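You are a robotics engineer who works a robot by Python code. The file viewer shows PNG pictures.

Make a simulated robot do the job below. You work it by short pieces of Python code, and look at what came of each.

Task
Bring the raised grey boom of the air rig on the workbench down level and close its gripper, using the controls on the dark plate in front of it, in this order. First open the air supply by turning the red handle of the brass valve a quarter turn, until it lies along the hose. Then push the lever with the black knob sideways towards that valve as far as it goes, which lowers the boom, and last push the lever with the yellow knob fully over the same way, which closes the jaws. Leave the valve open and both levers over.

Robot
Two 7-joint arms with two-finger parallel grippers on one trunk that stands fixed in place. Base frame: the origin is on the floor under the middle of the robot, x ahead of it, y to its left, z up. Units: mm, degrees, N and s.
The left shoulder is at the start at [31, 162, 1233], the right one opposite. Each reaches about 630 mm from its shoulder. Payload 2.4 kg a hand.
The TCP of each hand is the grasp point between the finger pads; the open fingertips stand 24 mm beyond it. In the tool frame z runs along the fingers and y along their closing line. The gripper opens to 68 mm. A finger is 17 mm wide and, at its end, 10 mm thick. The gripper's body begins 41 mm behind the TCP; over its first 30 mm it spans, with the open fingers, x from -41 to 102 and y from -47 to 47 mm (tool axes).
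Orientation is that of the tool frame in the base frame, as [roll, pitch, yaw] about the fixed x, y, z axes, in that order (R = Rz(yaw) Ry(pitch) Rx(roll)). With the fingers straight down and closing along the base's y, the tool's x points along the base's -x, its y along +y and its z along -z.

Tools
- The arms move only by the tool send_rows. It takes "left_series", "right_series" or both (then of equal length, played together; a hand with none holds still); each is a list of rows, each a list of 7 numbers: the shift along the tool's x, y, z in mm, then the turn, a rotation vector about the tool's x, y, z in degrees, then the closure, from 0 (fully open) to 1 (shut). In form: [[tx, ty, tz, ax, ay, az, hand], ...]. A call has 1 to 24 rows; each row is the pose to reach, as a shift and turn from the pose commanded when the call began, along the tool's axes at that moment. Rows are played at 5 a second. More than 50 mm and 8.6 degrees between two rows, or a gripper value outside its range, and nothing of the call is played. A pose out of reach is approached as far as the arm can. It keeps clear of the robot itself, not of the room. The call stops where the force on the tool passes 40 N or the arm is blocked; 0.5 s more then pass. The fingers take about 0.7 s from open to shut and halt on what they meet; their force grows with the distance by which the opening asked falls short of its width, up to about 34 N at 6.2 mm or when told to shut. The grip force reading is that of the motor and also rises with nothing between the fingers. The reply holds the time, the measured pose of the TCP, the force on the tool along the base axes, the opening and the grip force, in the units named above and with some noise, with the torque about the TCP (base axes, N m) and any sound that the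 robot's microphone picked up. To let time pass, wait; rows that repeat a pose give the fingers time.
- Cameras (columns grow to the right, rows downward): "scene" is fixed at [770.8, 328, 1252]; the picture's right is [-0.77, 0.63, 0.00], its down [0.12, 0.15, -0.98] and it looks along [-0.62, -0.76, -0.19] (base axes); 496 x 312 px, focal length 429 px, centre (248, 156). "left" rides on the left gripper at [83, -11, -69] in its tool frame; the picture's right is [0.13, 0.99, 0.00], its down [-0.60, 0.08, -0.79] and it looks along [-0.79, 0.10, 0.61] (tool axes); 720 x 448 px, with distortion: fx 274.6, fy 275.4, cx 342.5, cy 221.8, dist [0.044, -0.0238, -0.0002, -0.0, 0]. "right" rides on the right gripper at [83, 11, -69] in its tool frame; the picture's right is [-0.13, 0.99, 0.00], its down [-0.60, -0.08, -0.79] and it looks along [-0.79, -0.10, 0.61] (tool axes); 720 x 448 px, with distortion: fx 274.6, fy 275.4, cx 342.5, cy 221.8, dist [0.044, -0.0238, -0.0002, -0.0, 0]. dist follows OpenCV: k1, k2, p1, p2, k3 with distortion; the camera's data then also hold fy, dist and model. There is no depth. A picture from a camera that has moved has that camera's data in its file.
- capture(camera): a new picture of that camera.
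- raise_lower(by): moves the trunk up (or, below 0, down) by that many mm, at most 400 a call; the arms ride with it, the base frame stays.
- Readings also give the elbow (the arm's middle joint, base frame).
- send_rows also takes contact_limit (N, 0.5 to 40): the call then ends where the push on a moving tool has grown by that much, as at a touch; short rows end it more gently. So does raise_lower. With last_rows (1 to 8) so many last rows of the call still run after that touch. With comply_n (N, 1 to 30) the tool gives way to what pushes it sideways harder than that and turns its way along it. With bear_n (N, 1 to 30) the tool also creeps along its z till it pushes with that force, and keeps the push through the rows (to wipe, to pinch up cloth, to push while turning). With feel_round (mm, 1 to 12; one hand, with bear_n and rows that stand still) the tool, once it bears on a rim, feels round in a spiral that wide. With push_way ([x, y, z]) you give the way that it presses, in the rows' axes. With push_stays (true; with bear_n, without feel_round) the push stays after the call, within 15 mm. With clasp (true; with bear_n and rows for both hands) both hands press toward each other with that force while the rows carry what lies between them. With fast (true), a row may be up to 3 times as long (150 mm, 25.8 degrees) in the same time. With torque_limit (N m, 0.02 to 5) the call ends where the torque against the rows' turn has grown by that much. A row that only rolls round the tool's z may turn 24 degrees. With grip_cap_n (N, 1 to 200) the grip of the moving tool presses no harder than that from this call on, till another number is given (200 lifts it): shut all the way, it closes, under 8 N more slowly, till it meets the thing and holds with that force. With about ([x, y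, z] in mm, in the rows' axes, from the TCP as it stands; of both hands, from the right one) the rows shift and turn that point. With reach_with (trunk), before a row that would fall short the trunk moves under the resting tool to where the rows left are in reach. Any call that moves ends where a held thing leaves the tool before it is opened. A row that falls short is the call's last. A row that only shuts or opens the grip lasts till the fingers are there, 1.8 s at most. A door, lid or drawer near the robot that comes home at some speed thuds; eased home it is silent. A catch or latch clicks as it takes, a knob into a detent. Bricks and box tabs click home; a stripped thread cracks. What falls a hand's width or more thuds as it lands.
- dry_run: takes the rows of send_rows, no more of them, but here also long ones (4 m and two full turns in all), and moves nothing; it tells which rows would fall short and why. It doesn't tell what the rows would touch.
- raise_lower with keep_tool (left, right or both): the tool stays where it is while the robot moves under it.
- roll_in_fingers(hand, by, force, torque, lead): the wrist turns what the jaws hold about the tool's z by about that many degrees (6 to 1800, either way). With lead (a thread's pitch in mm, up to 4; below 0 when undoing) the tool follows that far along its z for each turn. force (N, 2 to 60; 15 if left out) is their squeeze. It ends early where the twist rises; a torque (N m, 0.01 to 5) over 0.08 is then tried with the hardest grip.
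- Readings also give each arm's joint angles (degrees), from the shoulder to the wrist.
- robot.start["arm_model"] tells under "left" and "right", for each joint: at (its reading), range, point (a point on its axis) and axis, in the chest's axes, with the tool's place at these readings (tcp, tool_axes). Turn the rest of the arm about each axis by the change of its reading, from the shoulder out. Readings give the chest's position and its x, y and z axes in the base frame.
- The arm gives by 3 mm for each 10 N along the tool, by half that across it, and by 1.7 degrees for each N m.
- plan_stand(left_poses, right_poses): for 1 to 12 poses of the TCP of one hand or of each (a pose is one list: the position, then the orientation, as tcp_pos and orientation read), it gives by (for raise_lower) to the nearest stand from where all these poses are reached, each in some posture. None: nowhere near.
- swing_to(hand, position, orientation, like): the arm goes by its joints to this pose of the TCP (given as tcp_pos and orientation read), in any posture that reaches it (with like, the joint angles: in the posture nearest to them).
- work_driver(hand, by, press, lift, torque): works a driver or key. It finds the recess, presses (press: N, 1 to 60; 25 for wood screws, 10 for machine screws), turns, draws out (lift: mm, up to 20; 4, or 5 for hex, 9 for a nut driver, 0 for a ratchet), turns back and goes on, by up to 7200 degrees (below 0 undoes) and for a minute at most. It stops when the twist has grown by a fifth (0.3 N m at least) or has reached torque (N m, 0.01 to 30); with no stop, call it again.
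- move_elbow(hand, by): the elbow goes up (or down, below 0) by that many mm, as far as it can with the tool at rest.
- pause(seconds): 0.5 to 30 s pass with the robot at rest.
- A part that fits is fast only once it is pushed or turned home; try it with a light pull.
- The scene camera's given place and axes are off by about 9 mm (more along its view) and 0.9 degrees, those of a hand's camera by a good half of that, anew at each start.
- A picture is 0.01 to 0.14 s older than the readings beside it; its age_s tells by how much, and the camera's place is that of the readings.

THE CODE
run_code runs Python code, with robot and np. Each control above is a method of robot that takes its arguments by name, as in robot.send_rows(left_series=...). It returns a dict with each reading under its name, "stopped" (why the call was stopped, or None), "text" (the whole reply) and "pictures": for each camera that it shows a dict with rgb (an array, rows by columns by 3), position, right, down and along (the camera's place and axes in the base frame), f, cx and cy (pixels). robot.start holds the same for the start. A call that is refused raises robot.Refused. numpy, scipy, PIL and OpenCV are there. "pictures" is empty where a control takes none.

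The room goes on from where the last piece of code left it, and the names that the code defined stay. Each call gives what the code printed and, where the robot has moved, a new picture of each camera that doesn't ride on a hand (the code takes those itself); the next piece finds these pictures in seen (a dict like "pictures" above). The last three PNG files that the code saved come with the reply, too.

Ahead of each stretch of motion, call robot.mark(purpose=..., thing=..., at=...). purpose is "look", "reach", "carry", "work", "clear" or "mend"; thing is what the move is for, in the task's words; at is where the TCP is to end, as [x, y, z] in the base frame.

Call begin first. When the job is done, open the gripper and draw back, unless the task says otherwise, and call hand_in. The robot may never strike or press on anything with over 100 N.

Request:
begin()

```text
The code runs in /workdir/runs/start0.
t: 0.0
left_tcp_pos: [274.5, -38.8, 1210.9]
left_orientation: [179.9, -0.2, -180.0]
left_force: [-0.1, -0.1, 0.1]
left_ft_torque: [-0.01, -0.02, 0.01]
left_opening: 68.0
left_grip_force: 0.1
left_joint angles: [100.9, 5.8, -63.8, 97.7, 102.7, -115.2, 96.7]
left_elbow: [267.8, 166.5, 1277.2]
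right_tcp_pos: [265.8, -329.2, 1146.9]
right_orientation: [179.9, -0.1, -179.9]
right_force: [-0.1, 0.8, 0.1]
right_ft_torque: [-0.01, -0.01, 0.04]
right_opening: 67.9
right_grip_force: 0.0
right_joint angles: [41.0, 82.9, -14.0, 114.4, 95.0, -114.7, 28.6]
right_elbow: [73.4, -397.8, 1219.9]
trunk travel left (down, up): [-447.0, 403.0]
chest position: [15.7, -2.6, 1233.6]
chest axes: [[0.9988, 0.0001, -0.0494], [0.0, 1.0, 0.0023], [0.0494, -0.0023, 0.9988]]
at 0 s; pictures: scene
```

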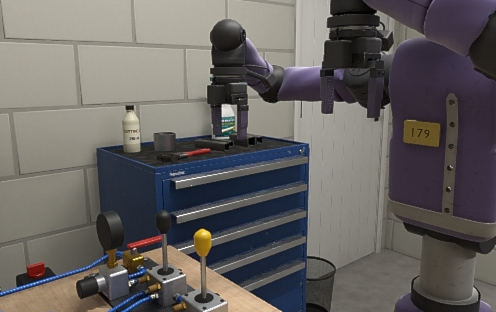

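```python
from PIL import Image
import cv2, json
print({k:v for k,v in robot.start.items() if k not in('pictures','text')})
P={}
for c in ['scene','left','right']:
    r=robot.capture(camera=c)
    p=r['pictures'][c]; P[c]=p
    print(c,{k:v for k,v in p.items() if k!='rgb'})
    im=Image.fromarray(p['rgb'])
    im=im.resize((im.width*2,im.height*2),Image.LANCZOS)
    im.save(c+'0.png')
```

```text
{'stopped': None, 't': 0.0, 'left_tcp_pos': [274.5, -38.8, 1210.9], 'left_orientation': [179.9, -0.2, -180.0], 'left_force': [-0.1, -0.1, 0.1], 'left_ft_torque': [-0.01, -0.02, 0.01], 'left_opening': 68.0, 'left_grip_force': 0.1, 'left_joint angles': [100.9, 5.8, -63.8, 97.7, 102.7, -115.2, 96.7], 'left_elbow': [267.8, 166.5, 1277.2], 'right_tcp_pos': [265.8, -329.2, 1146.9], 'right_orientation': [179.9, -0.1, -179.9], 'right_force': [-0.1, 0.8, 0.1], 'right_ft_torque': [-0.01, -0.01, 0.04], 'right_opening': 67.9, 'right_grip_force': 0.0, 'right_joint angles': [41.0, 82.9, -14.0, 114.4, 95.0, -114.7, 28.6], 'right_elbow': [73.4, -397.8, 1219.9], 'trunk travel left (down, up)': [-447.0, 403.0], 'chest position': [15.7, -2.6, 1233.6], 'chest axes': [[0.9988, 0.0001, -0.0494], [0.0, 1.0, 0.0023], [0.0494, -0.0023, 0.9988]], 'arm_model': {'left': {'at': [100.86, 5.8, -63.83, 97.71, 102.71, -115.2, 96.65], 'range': [[-66.0, 170.0], [-23.0, 147.0], [-147.0, 147.0], [2.0, 144.0], [-164.0, 164.0], [-115.0, 115.0], [-172.0, 172.0]], 'point': [[15.2, 104.0, -0.1], [15.2, 165.1, -0.2], [85.3, 172.4, 13.5], [248.8, 166.0, 57.3], [265.2, 102.1, 93.7], [246.2, -32.6, 157.2], [249.1, -32.8, 102.3]], 'axis': [[-0.0001, -1.0, 0.0023], [-0.1923, 0.0023, 0.9813], [-0.9763, -0.1014, -0.1911], [0.2163, -0.4408, -0.8712], [0.1269, 0.8974, -0.4226], [-0.9919, 0.1156, -0.0523], [-0.0522, 0.0032, 0.9986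]], 'slides': [False, False, False, False, False, False, False], 'tcp': [254.9, -33.1, -8.6], 'tool_axes': [[-0.9986, -0.0002, -0.0522], [0.0, 1.0, -0.0032], [0.0522, -0.0032, -0.9986]]}, 'right': {'at': [41.0, 82.9, -13.97, 114.44, 95.05, -114.68, 28.62], 'range': [[-66.0, 170.0], [-23.0, 147.0], [-147.0, 147.0], [2.0, 144.0], [-164.0, 164.0], [-115.0, 115.0], [-172.0, 172.0]], 'point': [[15.2, -98.2, 0.4], [15.2, -159.3, 0.5], [21.0, -230.6, -6.0], [57.9, -396.0, -9.1], [124.2, -388.3, 25.9], [240.5, -322.4, 94.3], [243.3, -322.7, 39.4]], 'axis': [[-0.0001, -1.0, 0.0023], [-0.7522, -0.0015, -0.659], [0.0813, -0.9926, -0.0906], [-0.453, -0.1178, 0.8837], [0.7746, 0.4387, 0.4556], [0.4795, -0.8771, 0.0293], [0.0513, -0.0053, -0.9987]], 'slides': [False, False, False, False, False, False, False], 'tcp': [249.0, -323.3, -71.5], 'tool_axes': [[-0.9987, -0.0016, -0.0513], [-0.0013, 1.0, -0.0053], [0.0513, -0.0053, -0.9987]]}}}
scene {'position': array([ 770.8,  328. , 1252. ]), 'right': array([-0.7738,  0.6334,  0.    ]), 'down': array([ 0.123 ,  0.1503, -0.981 ]), 'along': array([-0.6213, -0.7591, -0.1942]), 'f': 428.6, 'cx': 248.0, 'cy': 156.0, 'age_s': 0.022}
left {'position': array([ 192.9,  -49.4, 1281.8]), 'right': array([-0.1311,  0.9914,  0.0022]), 'down': array([0.604 , 0.0781, 0.7931]), 'along': array([ 0.7861,  0.1054, -0.6091]), 'f': 274.6, 'cx': 342.5, 'cy': 221.8, 'fy': 275.4, 'dist': array([ 0.044 , -0.0238, -0.0002, -0.    ,  0.    ]), 'model': 'radial', 'age_s': 0.032}
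right {'position': array([ 182.2, -318.5, 1216.8]), 'right': array([ 0.1284,  0.9917, -0.0015]), 'down': array([ 0.6065, -0.0773,  0.7913]), 'along': array([ 0.7847, -0.1026, -0.6114]), 'f': 274.6, 'cx': 342.5, 'cy': 221.8, 'fy': 275.4, 'dist': array([ 0.044 , -0.0238, -0.0002, -0.    ,  0.    ]), 'model': 'radial', 'age_s': 0.021}
at 0 s; pictures: scene0.png, left0.png, right0.png
```

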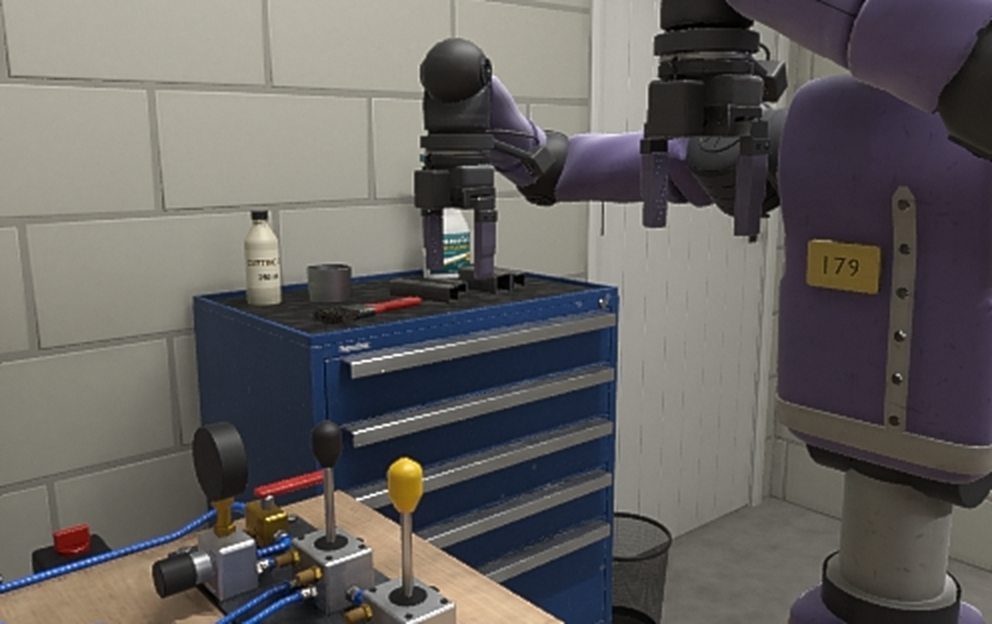

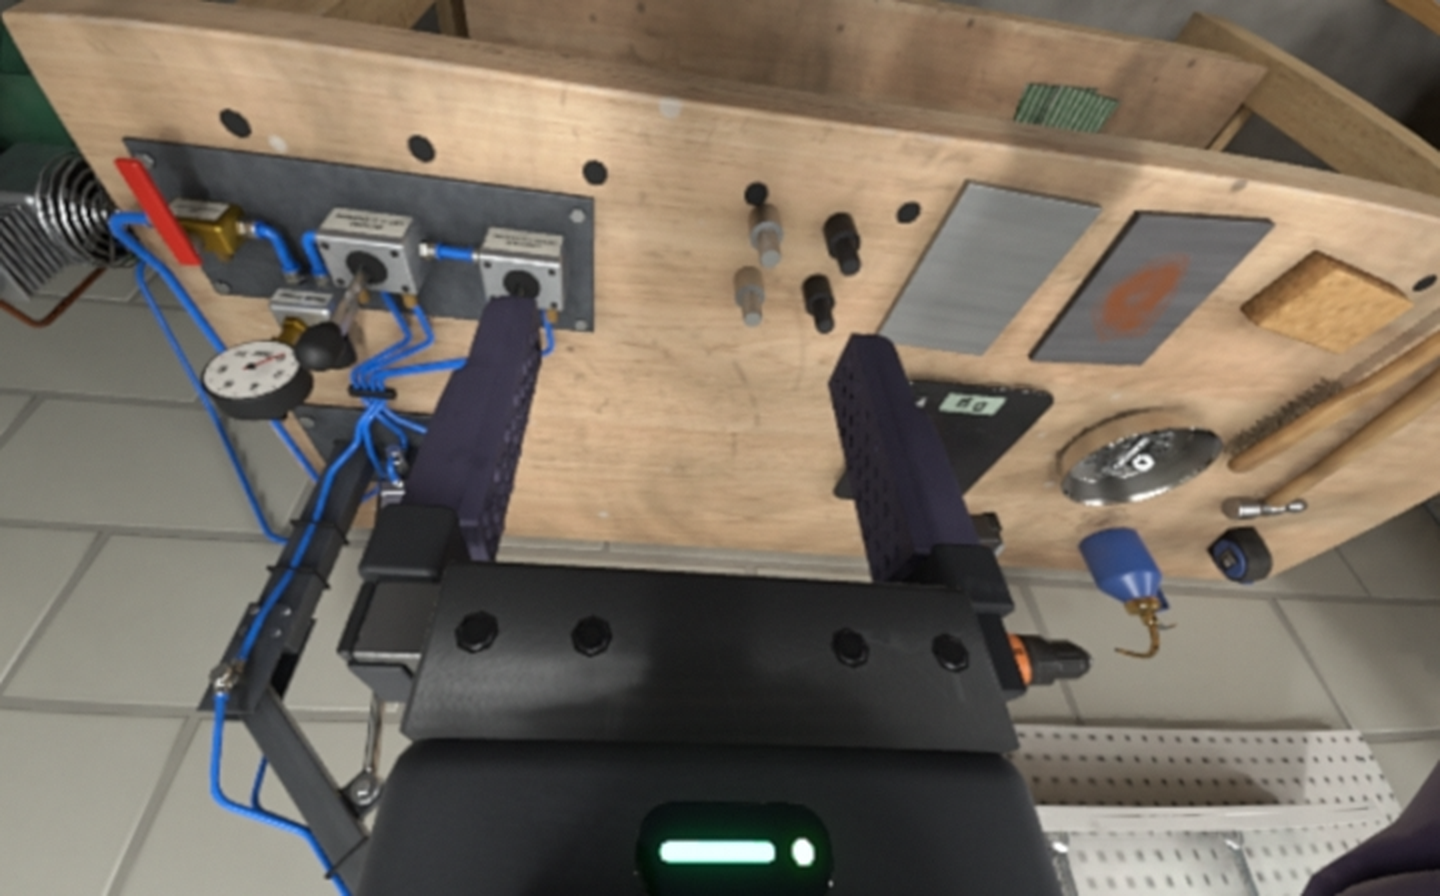

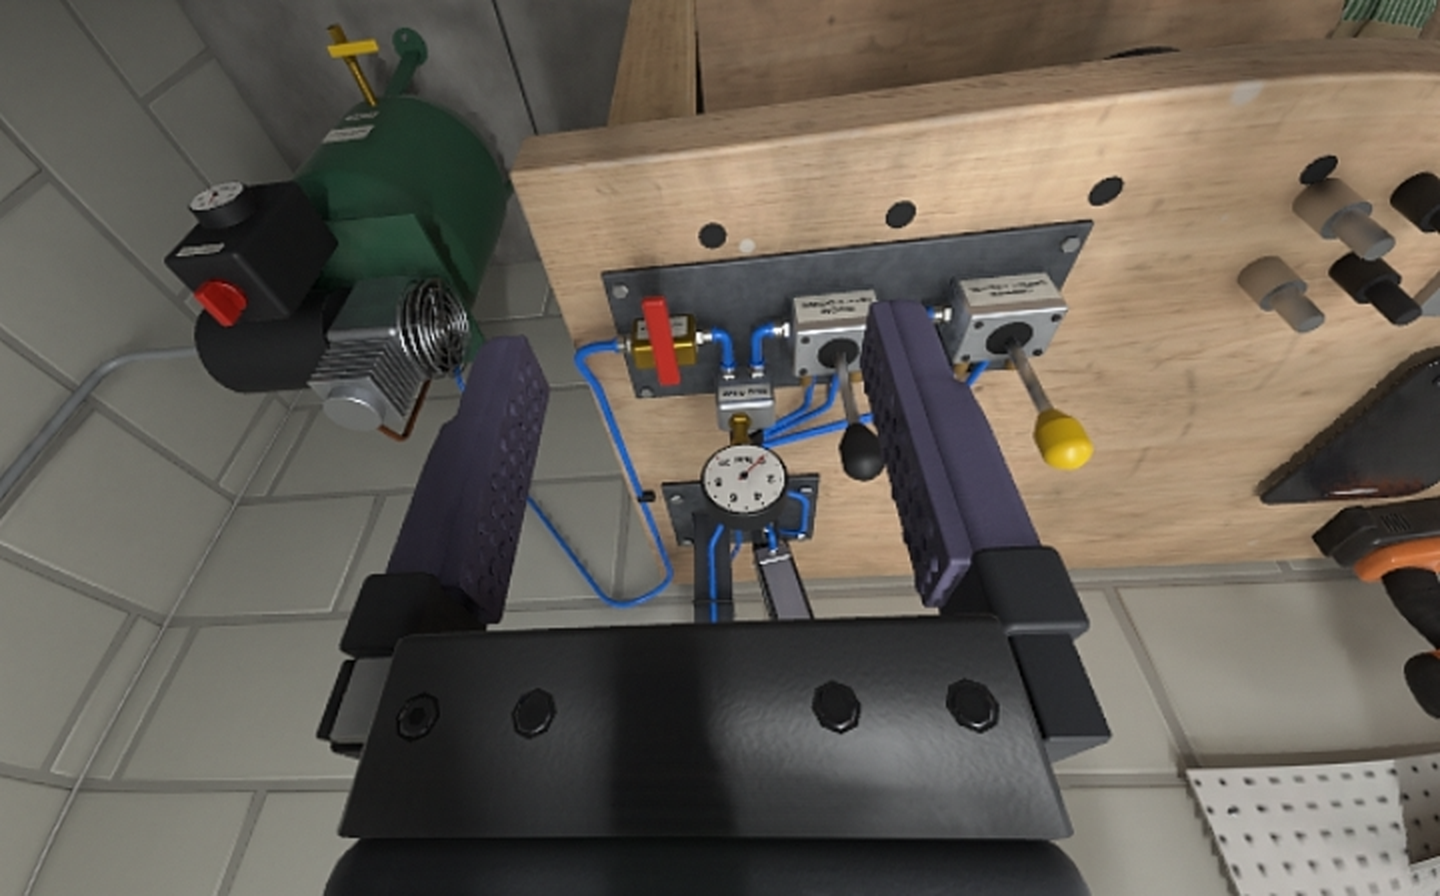

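```python
def crop(p,box,s,name,rot=False):
    im=Image.fromarray(p['rgb']).crop(box)
    im=im.resize((im.width*s,im.height*s),Image.BICUBIC)
    a=np.array(im).copy()
    x0,y0,x1,y1=box
    step=10 if s>=6 else 20
    for x in range((x0//step+1)*step,x1,step):
        X=int((x-x0+0.5)*s)
        cv2.line(a,(X,0),(X,8),(255,255,0),1); cv2.putText(a,str(x),(X-12,20),0,0.38,(255,255,0),1)
        for y in range((y0//step+1)*step,y1,step):
            Y=int((y-y0+0.5)*s); cv2.circle(a,(X,Y),1,(0,255,0),-1)
    for y in range((y0//step+1)*step,y1,step):
        Y=int((y-y0+0.5)*s)
        cv2.line(a,(0,Y),(8,Y),(255,255,0),1); cv2.putText(a,str(y),(10,Y+4),0,0.38,(255,255,0),1)
    Image.fromarray(a).save(name)
crop(P['scene'],(70,195,240,312),8,'a.png')
crop(P['left'],(40,60,200,215),8,'b.png')
crop(P['right'],(280,125,450,265),8,'c.png')
```

```text
at 0 s; pictures: a.png, b.png, c.png
```

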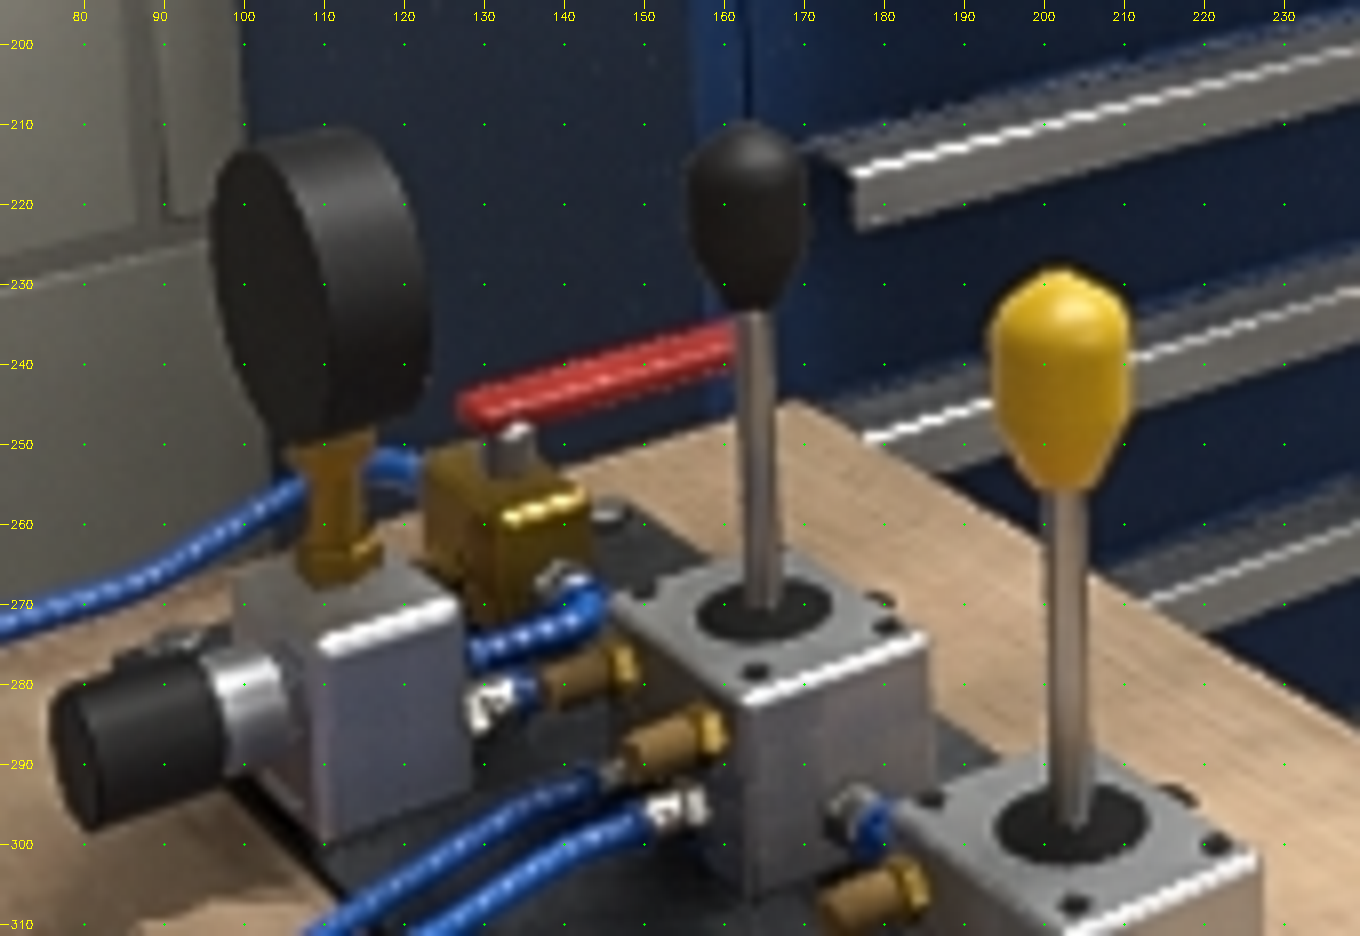

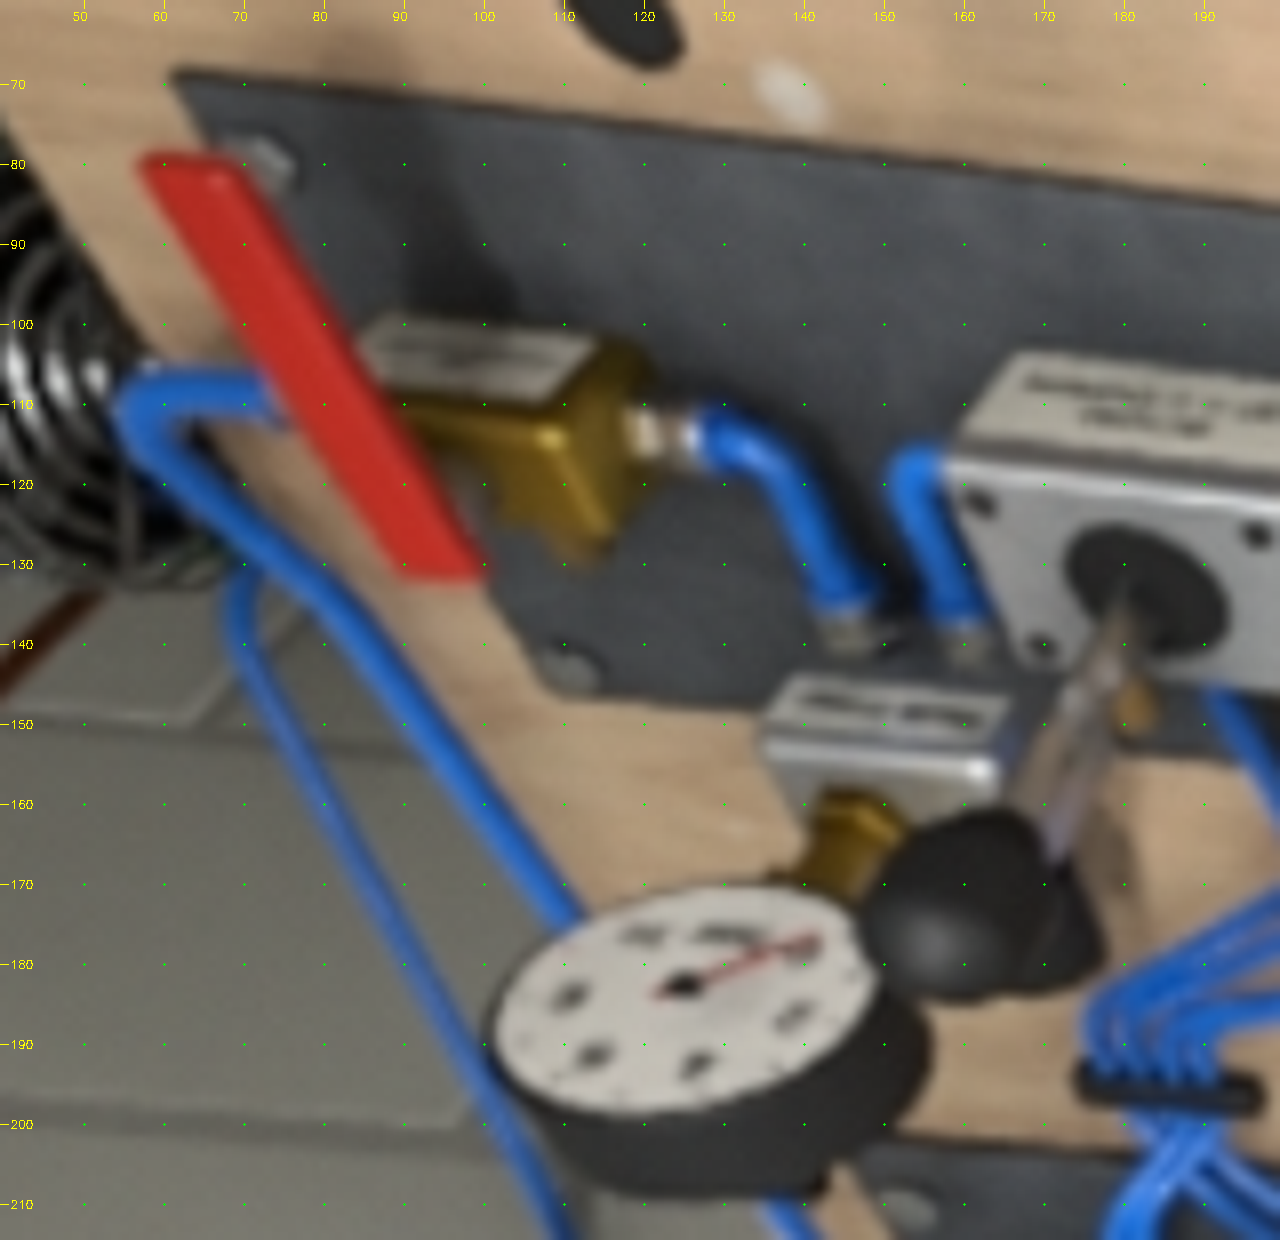

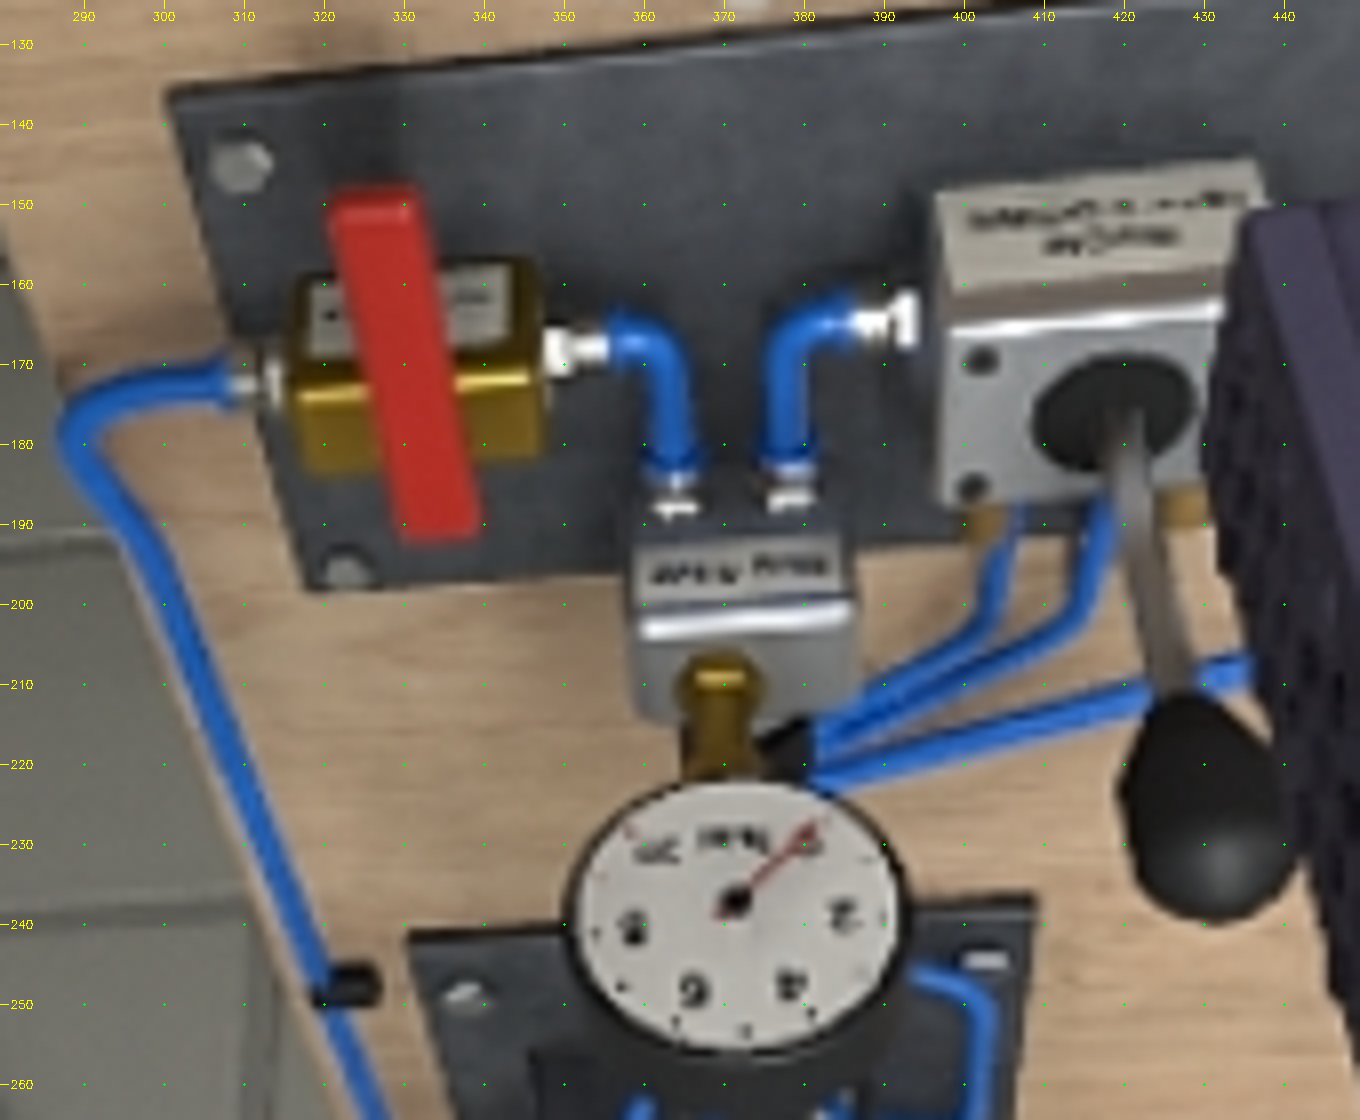

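```python
def ray(p,u,v):
    if 'dist' in p:
        K=np.array([[p['f'],0,p['cx']],[0,p['fy'],p['cy']],[0,0,1]])
        x,y=cv2.undistortPointsIter(np.array([[[u,v]]],float),K,np.array(p['dist']),None,None,(3,50,1e-9))[0,0]
    else:
        x,y=(u-p['cx'])/p['f'],(v-p['cy'])/p['f']
    d=x*np.array(p['right'])+y*np.array(p['down'])+np.array(p['along'])
    return np.array(p['position'],float),d/np.linalg.norm(d)
def proj(p,X):
    d=np.array(X,float)-p['position']
    c=np.array([d@p['right'],d@p['down'],d@p['along']])
    x,y=c[0]/c[2],c[1]/c[2]
    if 'dist' in p:
        k1,k2,p1,p2,k3=p['dist']; r2=x*x+y*y; k=1+k1*r2+k2*r2*r2+k3*r2**3
        x,y=x*k+2*p1*x*y+p2*(r2+2*x*x),y*k+p1*(r2+2*y*y)+2*p2*x*y
        return np.array([p['cx']+p['f']*x,p['cy']+p['fy']*y])
    return np.array([p['cx']+p['f']*x,p['cy']+p['f']*y])
def tri(obs):
    A=np.zeros((3,3));b=np.zeros(3);rs=[]
    for p,(u,v) in obs:
        o,d=ray(p,u,v);M=np.eye(3)-np.outer(d,d);A+=M;b+=M@o;rs.append((o,M))
    X=np.linalg.solve(A,b)
    return X.round(1),[round(float(np.linalg.norm(M@(X-o))),1) for o,M in rs]
def onz(p,u,v,z):
    o,d=ray(p,u,v);return (o+d*(z-o[2])/d[2]).round(1)
S,L,R=P['scene'],P['left'],P['right']
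feat={
'plate corner near right':[(L,(61,68)),(R,(300,135.7))],
'plate corner far right':[(L,(108.5,147)),(R,(317.7,198.3))],
'plate corner near left':[(L,(296.5,98.5)),(R,(546.3,109.7))],
'bolt':[(L,(71.5,80)),(R,(309.5,145.3)),(S,(145.3,258.3))],
'handle tip':[(L,(62,80.5)),(R,(326,150.5))],
'handle tail':[(L,(94.5,132)),(R,(334.7,192)),(S,(128,244.5))],
'handle tail2':[(L,(94.5,132)),(R,(334.7,192))],
'gauge':[(L,(125,182.6)),(R,(371.5,237))],
'black base':[(L,(182.7,133.3)),(R,(418.7,176)),(S,(165,270.5))],
'black base2':[(L,(182.7,133.3)),(R,(418.7,176))],
'black knob':[(L,(159.5,174)),(R,(430.7,228)),(S,(163,219))],
'black knob2':[(L,(159.5,174)),(R,(430.7,228))],
'yellow base':[(L,(260,142)),(R,(505,169)),(S,(203.3,297.3))],
'yellow base2':[(L,(260,142)),(R,(505,169))],
'yellow knob':[(R,(533,222)),(S,(202,238.5))],
'screw':[(L,(162,122.3)),(R,(402.2,169.5))],
'screw2':[(L,(169.8,140.4)),(R,(401.2,185.5)),(S,(150,268))],
'hole1':[(L,(117.3,61.5)),(R,(356,117.7))],
'hole2':[(L,(210.5,74)),(R,(450,106.7))],
'hole3':[(L,(297.3,86)),(R,(553,95))],
}
for k,o in feat.items(): print(k,*tri(o))
crop(P['left'],(150,90,310,200),8,'a.png')
crop(P['right'],(430,100,570,245),8,'b.png')
im=Image.fromarray(R['rgb']).crop((290,120,560,200)).rotate(180);im.resize((im.width*5,im.height*5),Image.LANCZOS).save('c.png')
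```

```text
plate corner near right [ 417.4 -412.2  873.7] [3.8, 3.8]
plate corner far right [ 550.4 -413.2  875.9] [4.1, 4.1]
plate corner near left [411.  -87.4 887.7] [2.8, 2.8]
bolt [ 427.7 -399.9  888.8] [3.2, 6.5, 7.0]
handle tip [ 402.  -368.8  932.1] [2.6, 2.6]
handle tail [ 474.5 -369.1  939.4] [3.0, 5.4, 7.2]
handle tail2 [ 476.2 -368.9  933.3] [2.1, 2.1]
gauge [ 513.5 -319.7  992.2] [1.4, 1.4]
black base [ 464.4 -249.3  932.9] [2.1, 5.5, 6.6]
black base2 [ 463.6 -247.4  929.9] [2.4, 2.4]
black knob [ 465.6 -248.7 1020. ] [2.8, 3.5, 6.2]
black knob2 [ 464.7 -247.  1017.4] [0.5, 0.5]
yellow base [ 463.  -138.8  935.3] [1.4, 5.1, 6.3]
yellow base2 [ 459.8 -136.7  935.5] [1.9, 1.9]
yellow knob [ 463.8 -138.9 1024.2] [5.5, 5.5]
screw [ 449.4 -270.7  928.9] [2.5, 2.5]
screw2 [ 479.8 -272.3  933. ] [2.3, 5.3, 6.4]
hole1 [ 397.6 -328.5  876. ] [3.7, 3.7]
hole2 [ 395.5 -206.2  880.4] [3.5, 3.5]
hole3 [393.3 -86.4 885.5] [3.1, 3.1]
at 0 s; pictures: a.png, b.png, c.png
```

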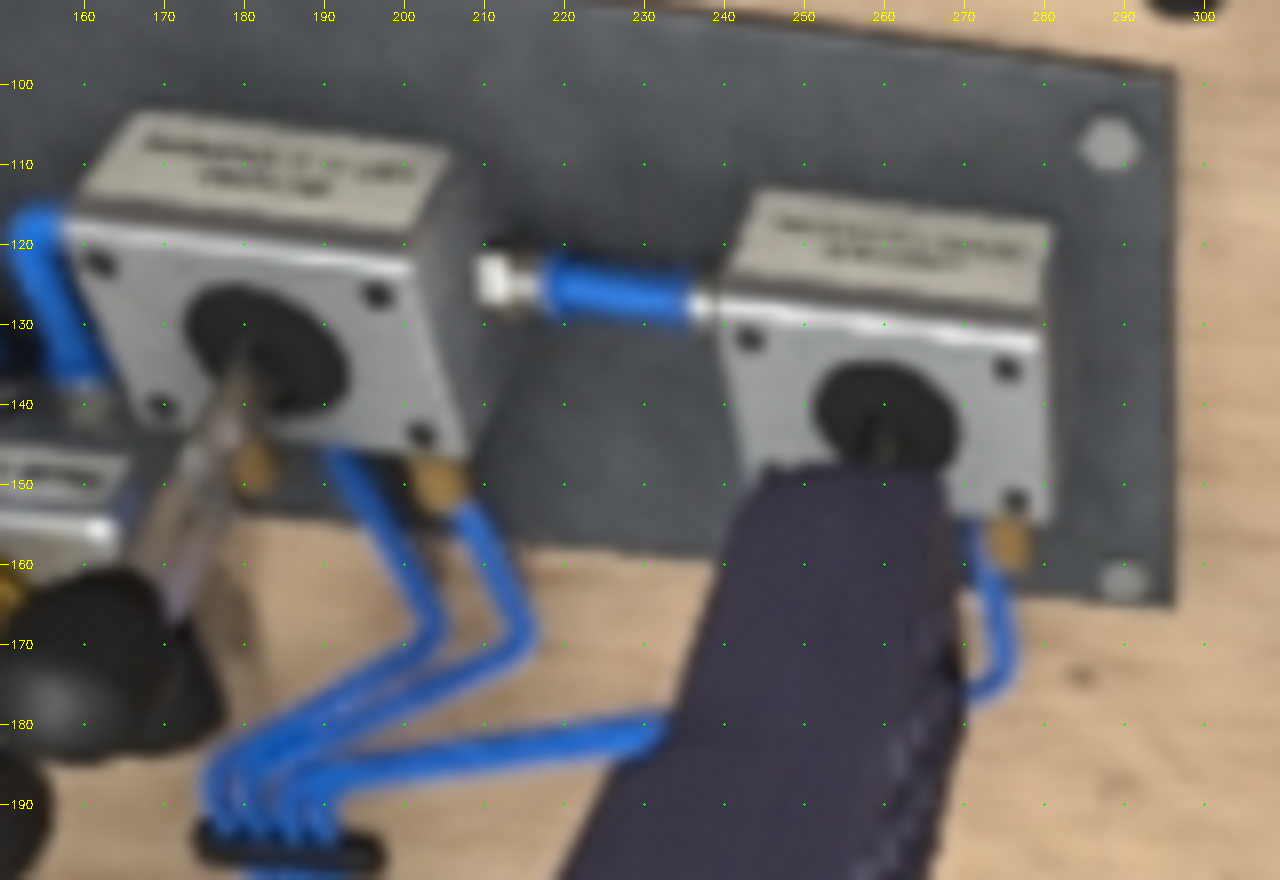

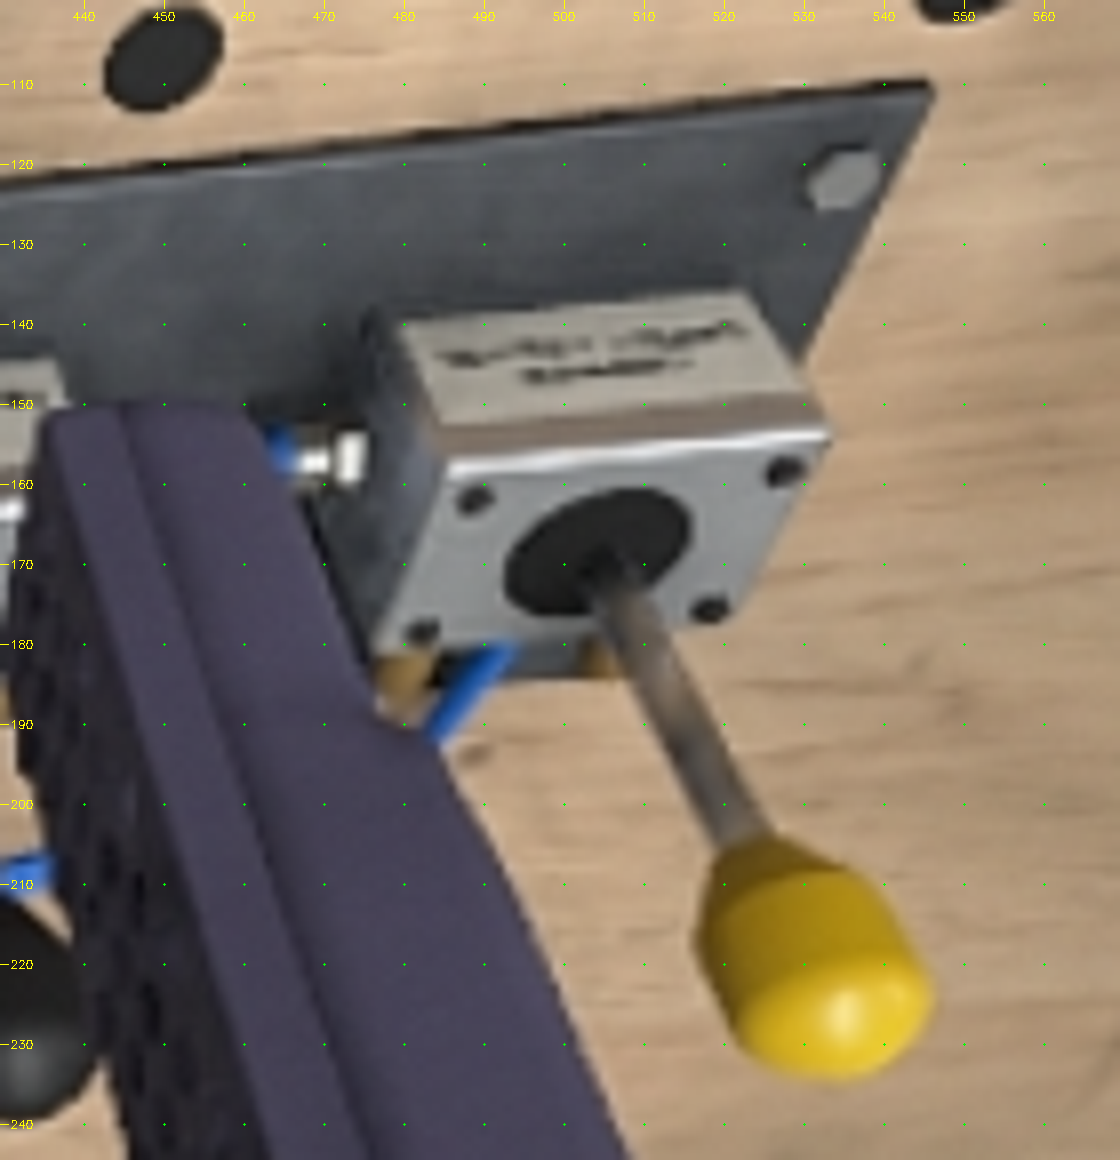

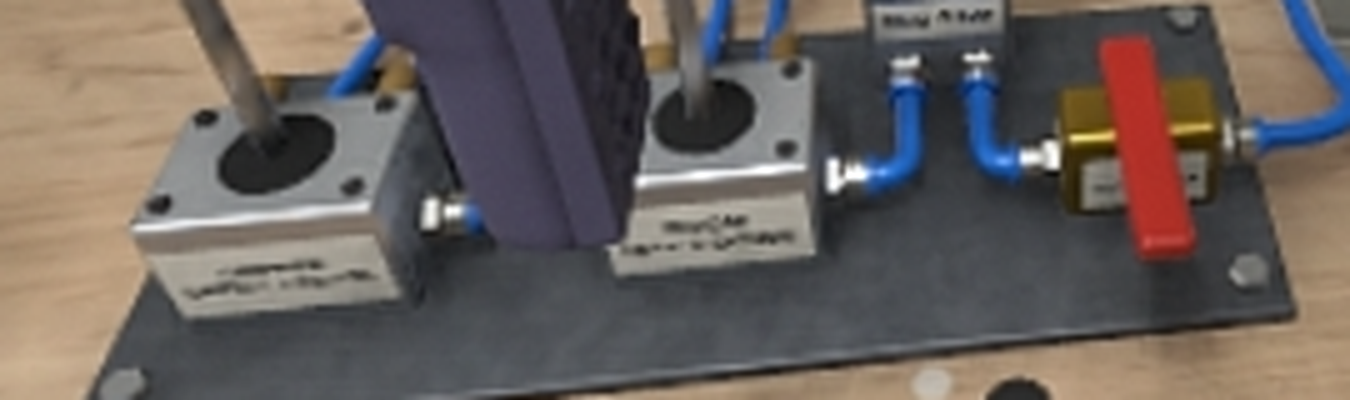

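```python
from scipy.spatial.transform import Rotation as Rot
from scipy.optimize import least_squares
def adj(p,d):
    q=dict(p); B=np.array([p['right'],p['down'],p['along']]).T
    B2=B@Rot.from_rotvec(np.radians(d[3:])).as_matrix()
    q['position']=np.array(p['position'])+B@d[:3]; q['right'],q['down'],q['along']=B2.T
    return q
pics={'S':(S,'scene'),'L':(L,'left'),'R':(R,'right')}
obs={
'pc1':{'L':(61,68),'R':(300,135.7)},
'pc2':{'L':(108.5,147),'R':(317.7,198.3)},
'pc3':{'L':(296.5,98.3),'R':(546.3,109.9)},
'bolt1':{'L':(71.5,80),'R':(309.5,145.5),'S':(145.3,258.3)},
'bolt2':{'L':(288.2,107.6),'R':(535,122)},
'bolt3':{'L':(110.5,143.3),'R':(323,196.3)},
'tip':{'L':(62,80.7),'R':(326,150.7)},
'tail':{'L':(94.5,132),'R':(334.7,192),'S':(128,244.3)},
'gauge':{'L':(125,182.6),'R':(371.5,237)},
'bb':{'L':(182.7,133.3),'R':(418.7,176),'S':(165,270.5)},
'bk':{'L':(159.5,174),'R':(430.7,228),'S':(163,219)},
'yb':{'L':(260.2,142),'R':(504.2,168.5),'S':(203.3,297.3)},
'yk':{'R':(532,222),'S':(202,238.5)},
'bs1':{'L':(162,122.3),'R':(402.2,169.5)},
'bs2':{'L':(169.8,140.4),'R':(401.2,185.5),'S':(150,268)},
'bs3':{'L':(196.6,126.3),'S':(180.3,272.7)},
'bs4':{'L':(202.2,143.8),'S':(164,278.5)},
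'ys1':{'L':(243.2,131.8),'R':(488.8,162)},
'ys2':{'R':(482.3,178.4),'S':(185.8,294.5)},
'ys3':{'L':(275.4,135.6),'R':(527.7,158.4),'S':(221.4,300)},
'ys4':{'L':(276.5,152),'R':(518.2,175.6),'S':(203.8,307.6)},
'h1':{'L':(117.3,61.5),'R':(356,117.7)},
'h2':{'L':(210.5,74),'R':(449.8,106.7)},
'h3':{'L':(297.3,86),'R':(553,95)},
}
levels=[['pc1','pc2','pc3'],['bolt1','bolt2','bolt3'],['tip','tail'],['bb','yb','bs1','bs2','bs3','bs4','ys1','ys2','ys3','ys4'],['h1','h2','h3'],['bk','yk']]
def BA():
    names=list(obs); cams=['scene','left','right']
    X0=np.array([tri([(pics[c][0],uv) for c,uv in obs[n].items()])[0] for n in names])
    sig={'scene':[5,5,8,.55,.55,.55],'left':[3,3,4,.32,.32,.32],'right':[3,3,4,.32,.32,.32]}
    def f(x):
        D={c:x[6*i:6*i+6] for i,c in enumerate(cams)}; X=dict(zip(names,x[18:].reshape(-1,3)))
        A={k:adj(p,D[c]) for k,(p,c) in pics.items()}
        r=[]
        for n in names:
            for c,uv in obs[n].items(): r+=list((proj(A[c],X[n])-uv)/(1.5 if n in('bk','yk') else 0.5))
        for c in cams: r+=list(D[c]/sig[c])
        for l in levels:
            z=np.array([X[n][2] for n in l]); r+=list((z-z.mean())/0.5)
        return np.array(r)
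    s=least_squares(f,np.r_[np.zeros(18),X0.ravel()],loss='soft_l1',f_scale=2)
    D={c:s.x[6*i:6*i+6] for i,c in enumerate(cams)}; X=dict(zip(names,s.x[18:].reshape(-1,3)))
    print('cost',s.cost,{c:d.round(2) for c,d in D.items()})
    for n in names: print(n,X[n].round(1))
    return D,X
D,X=BA()
Sa=adj(S,D['scene']);Ra=adj(R,D['right']);La=adj(L,D['left'])
def ony(p,u,v,y):
    o,d=ray(p,u,v);return (o+d*(y-o[1])/d[1]).round(1)
print('stem',ony(Sa,133.3,252.5,X['tail'][1]),'knob top',ony(Sa,163,210,X['bk'][1]),ony(Sa,163.7,233.5,X['bk'][1]),ony(Sa,202,228,X['yk'][1]),ony(Sa,202.5,256,X['yk'][1]))
poses=[[418,-369,950,180,0,180],[464,-415,950,180,0,-90],[464,-210,1025,180,0,180],[464,-280,1015,180,0,180],[464,-100,1025,180,0,180]]
print(robot.plan_stand(right_poses=poses)['text'])
print(robot.plan_stand(right_poses=poses[:1])['text'])
print(robot.plan_stand(right_poses=poses[2:])['text'])
```

```text
cost 10.140342600664658 {'scene': array([1.47, 3.33, 0.35, 0.02, 0.64, 0.19]), 'left': array([-0.86,  1.24, -5.6 ,  0.37, -0.05,  0.09]), 'right': array([ 0.75, -0.25,  3.88, -0.38, -0.12, -0.45])}
pc1 [ 410.2 -409.2  885.1]
pc2 [ 541.3 -411.1  885.2]
pc3 [411.2 -90.2 885.2]
bolt1 [ 422.2 -398.1  892.3]
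bolt2 [ 422.6 -101.7  892.5]
bolt3 [ 527.9 -398.4  892.4]
tip [ 395.6 -367.2  941.6]
tail [ 468.3 -367.7  941.8]
gauge [ 505.9 -319.7  997.9]
bb [ 459.7 -249.8  933.5]
bk [ 459.7 -249.1 1021.4]
yb [ 459.7 -140.   933.6]
yk [ 460.2 -139.2 1021.6]
bs1 [ 444.8 -272.7  933.6]
bs2 [ 474.8 -272.7  933.7]
bs3 [ 445.1 -226.9  933.6]
bs4 [ 474.7 -226.8  933.6]
ys1 [ 445.4 -162.9  933.6]
ys2 [ 474.7 -163.1  933.6]
ys3 [ 445.2 -116.8  933.8]
ys4 [ 475.  -117.1  933.7]
h1 [ 393.3 -329.5  882.7]
h2 [ 393.3 -209.6  882.6]
h3 [393.5 -89.1 882.7]
stem [ 459.5 -367.7  924.4] knob top [ 459.4 -249.1 1035.5] [ 459.9 -249.1  996.7] [ 460.  -139.2 1037.7] [ 460.3 -139.2  996.7]
by: None
by: -200.0
by: None
at 0 s; pictures: scene
```

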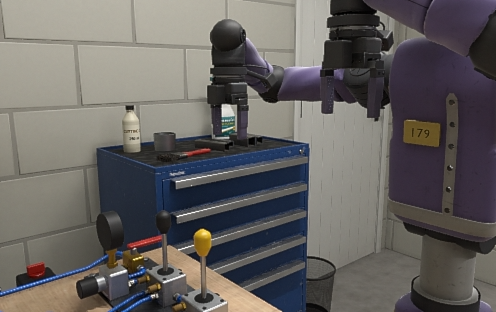

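```python
def Rm(o): return Rot.from_euler('xyz',o,degrees=True).as_matrix()
R0=Rm([180,0,180])
def ori(tilt,yaw=0): return Rot.from_euler('z',yaw,degrees=True).as_matrix()@Rot.from_euler('y',-tilt,degrees=True).as_matrix()@R0
cur={'p':np.array(robot.start['right_tcp_pos']),'R':Rm(robot.start['right_orientation'])}
def rows(path,frm=None):
    frm=frm or cur
    out=[]
    for p,Rr,h in path:
        t=frm['R'].T@(np.array(p,float)-frm['p']); a=Rot.from_matrix(frm['R'].T@Rr).as_rotvec(degrees=True)
        out.append([float(v) for v in (*t,*a,h)])
    return out
for tilt,yaw in [(25,0),(30,0),(35,0),(30,-15),(25,-20)]:
    O=ori(tilt,yaw)
    path=[(p,O,1) for p in [(374,-338,1003),(408,-342,942),(412,-390,942),(445,-420,942),(410,-400,1000),(410,-220,1070),(455,-210,1028),(455,-280,1020),(420,-200,1080),(455,-105,1028),(455,-170,1020)]]
    print(tilt,yaw,O[:,2].round(2),robot.dry_run(right_series=rows(path))['text'])
print('boom base',onz(Ra,330.5,241,885),onz(Ra,409,236.5,885),'bench edge',onz(Ra,257,85,882.7),onz(Ra,500,55,882.7))
print('handle corners',[onz(Ra,u,v,941.7) for u,v in [(320.5,151),(332,150.3),(329.7,192.3),(339.7,191.7)]])
print('valve top',[onz(Ra,u,v,918) for u,v in [(316,174.5),(346.5,171.8),(317.5,183.8),(347.3,181.5)]])
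```

```text
25 0 [ 0.42  0.   -0.91] every row is in reach
30 0 [ 0.5   0.   -0.87] every row is in reach
35 0 [ 0.57  0.   -0.82] every row is in reach
30 -15 [ 0.48 -0.13 -0.87] every row is in reach
25 -20 [ 0.4  -0.14 -0.91] every row is in reach
boom base [ 678.8 -409.8  885. ] [ 680.2 -242.   885. ] bench edge [ 336.8 -443.8  882.7] [ 338.5 -167.   882.7]
handle corners [array([ 395.4, -374.3,  941.7]), array([ 396. , -360.2,  941.7]), array([ 468.5, -374.9,  941.7]), array([ 468.9, -360.5,  941.7])]
valve top [array([ 454.1, -393.6,  918. ]), array([ 454.1, -349. ,  918. ]), array([ 472.8, -395.2,  918. ]), array([ 473.3, -350. ,  918. ])]
at 0 s; pictures: scene
```

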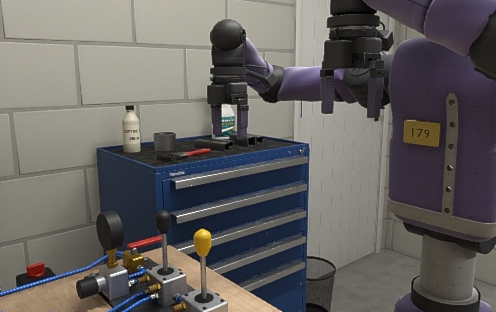

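```python
from scipy.spatial.transform import Slerp
O=ori(30,0)
def show(r):
    print({k:r[k] for k in ['t','stopped','right_tcp_pos','right_orientation','right_force','right_ft_torque','right_opening','right_joint angles','right_elbow','chest position'] if k in r})
    print([l for l in r['text'].split('\n') if not l.startswith(('left_','right_','chest','trunk','t:'))])
def go(path,**kw):
    r=robot.send_rows(right_series=rows(path),**kw)
    cur['p']=np.array(r['right_tcp_pos']);cur['R']=Rm(r['right_orientation'])
    show(r);return r
def ease(n): 
    t=np.arange(1,n+1)/n; return 0.35*t+0.65*(3*t*t-2*t**3)
goal=np.array([373,-341,1003.])
p0=cur['p'].copy(); c=goal-O[:,2]*70
sl=Slerp([0,1],Rot.from_matrix([cur['R'],O]))
path=[((1-s)**2*p0+2*s*(1-s)*c+s*s*goal,sl(min(s,1)).as_matrix(),min(1,s*1.3)) for s in ease(9)]
print(robot.dry_run(right_series=rows(path))['text'])
robot.mark(purpose='reach',thing='red handle of the brass valve',at=[408,-341,942])
r=go(path)
R1=robot.capture(camera='right')['pictures']['right']
im=Image.fromarray(R1['rgb']);im.resize((1440,896),Image.LANCZOS).save('a.png')
```

```text
every row is in reach
{'t': 3.0, 'stopped': None, 'right_tcp_pos': [371.4, -340.9, 1003.2], 'right_orientation': [-179.9, 29.9, -179.7], 'right_force': [1.1, 0.7, 0.5], 'right_ft_torque': [-0.04, -0.01, -0.02], 'right_opening': 0.0, 'right_joint angles': [19.7, 78.3, -27.8, 106.1, 63.4, -55.8, 25.9], 'right_elbow': [69.0, -395.7, 1183.3], 'chest position': [15.9, -2.6, 1233.2]}
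["right joints allow a turn about the tool's z of: [250.0, -200.0]"]
at 3 s; pictures: scene, a.png
```

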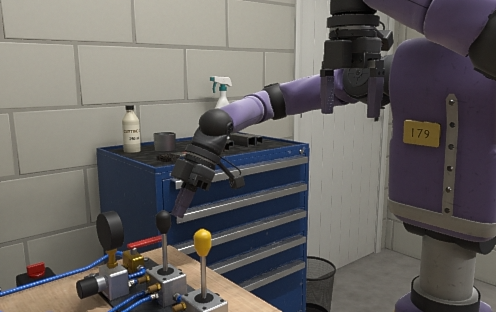

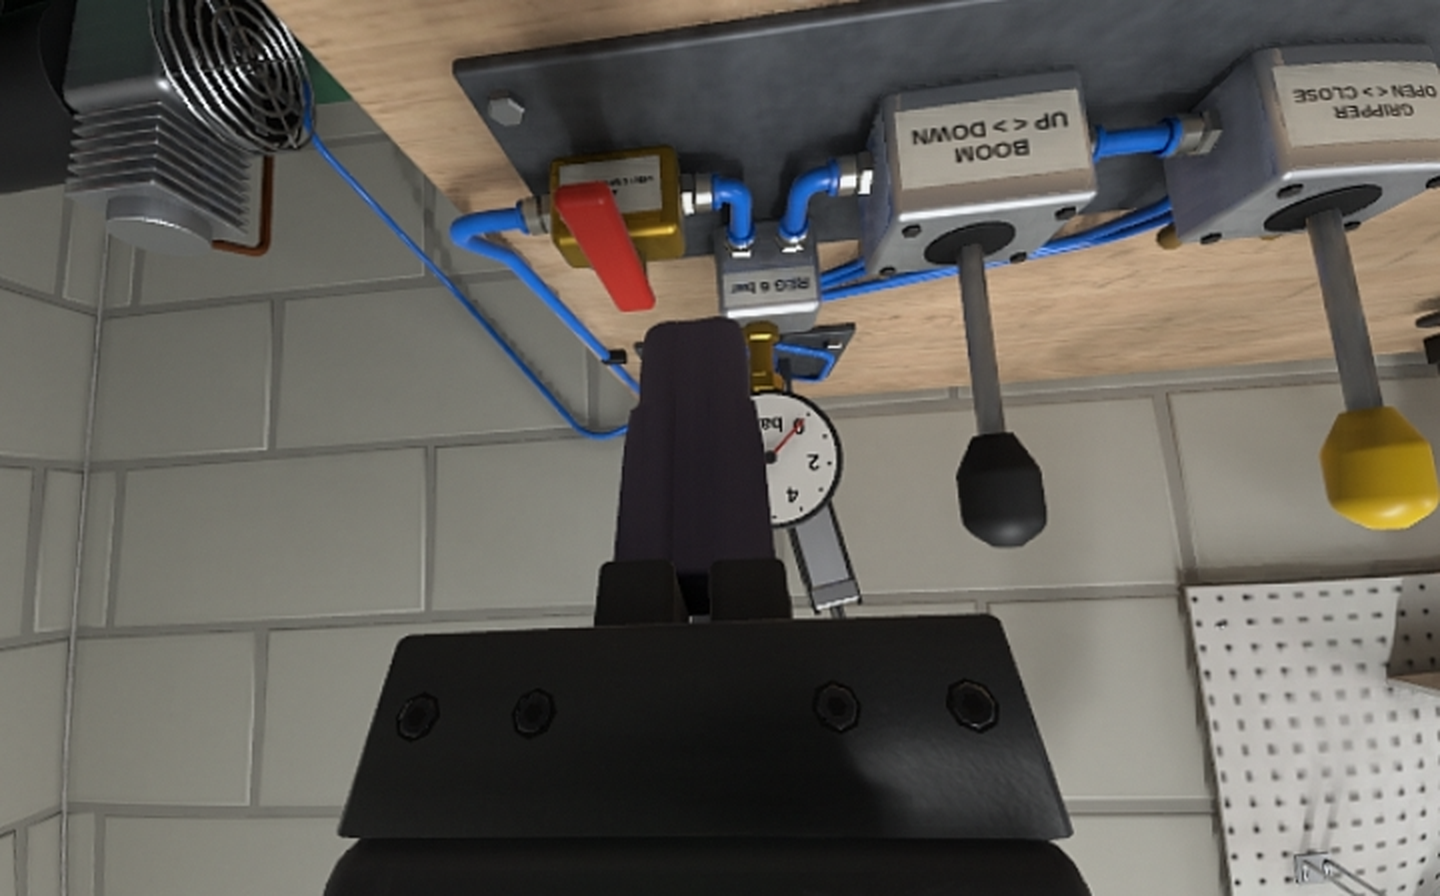

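```python
def avg(cam,n=6):
    ps=[robot.capture(camera=cam)['pictures'][cam] for _ in range(n)]
    q=dict(ps[0]);q['rgb']=np.mean([p['rgb'].astype(float) for p in ps],0).astype(np.uint8)
    for k in ['position','right','down','along']: q[k]=np.mean([p[k] for p in ps],0)
    return q
R1=avg('right');S1=avg('scene')
crop(R1,(215,15,385,175),7,'a.png')
crop(R1,(420,70,720,285),4,'b.png')
im=Image.fromarray(R1['rgb']).crop((260,60,360,165)).rotate(180);im.resize((im.width*9,im.height*9),Image.LANCZOS).save('c.png')
R1a=adj(R1,D['right'])
for n in X: print(n,proj(R1a,X[n]).round(1))
```

```text
pc1 [224.9  31.7]
pc2 [289.  131.9]
pc3 [714.7  19.3]
bolt1 [252.   55.3]
bolt2 [734.6  15.3]
bolt3 [297.5 131.6]
tip [289.7 100.3]
tail [317.7 154.1]
gauge [384.1 227.8]
bb [482.3 121.3]
bk [499.6 249.3]
yb [658.7 103.7]
yk [687.9 239. ]
bs1 [454.1 114.4]
bs2 [442.5 134.9]
bs3 [530.2 105.9]
bs4 [507.5 127.8]
ys1 [641.5  94.7]
ys2 [603.2 118. ]
ys3 [716.4  90. ]
ys4 [672.1 112.3]
h1 [357.2 -21.2]
h2 [609.6 -55. ]
h3 [603.1  74.2]
at 3 s; pictures: a.png, b.png, c.png
```

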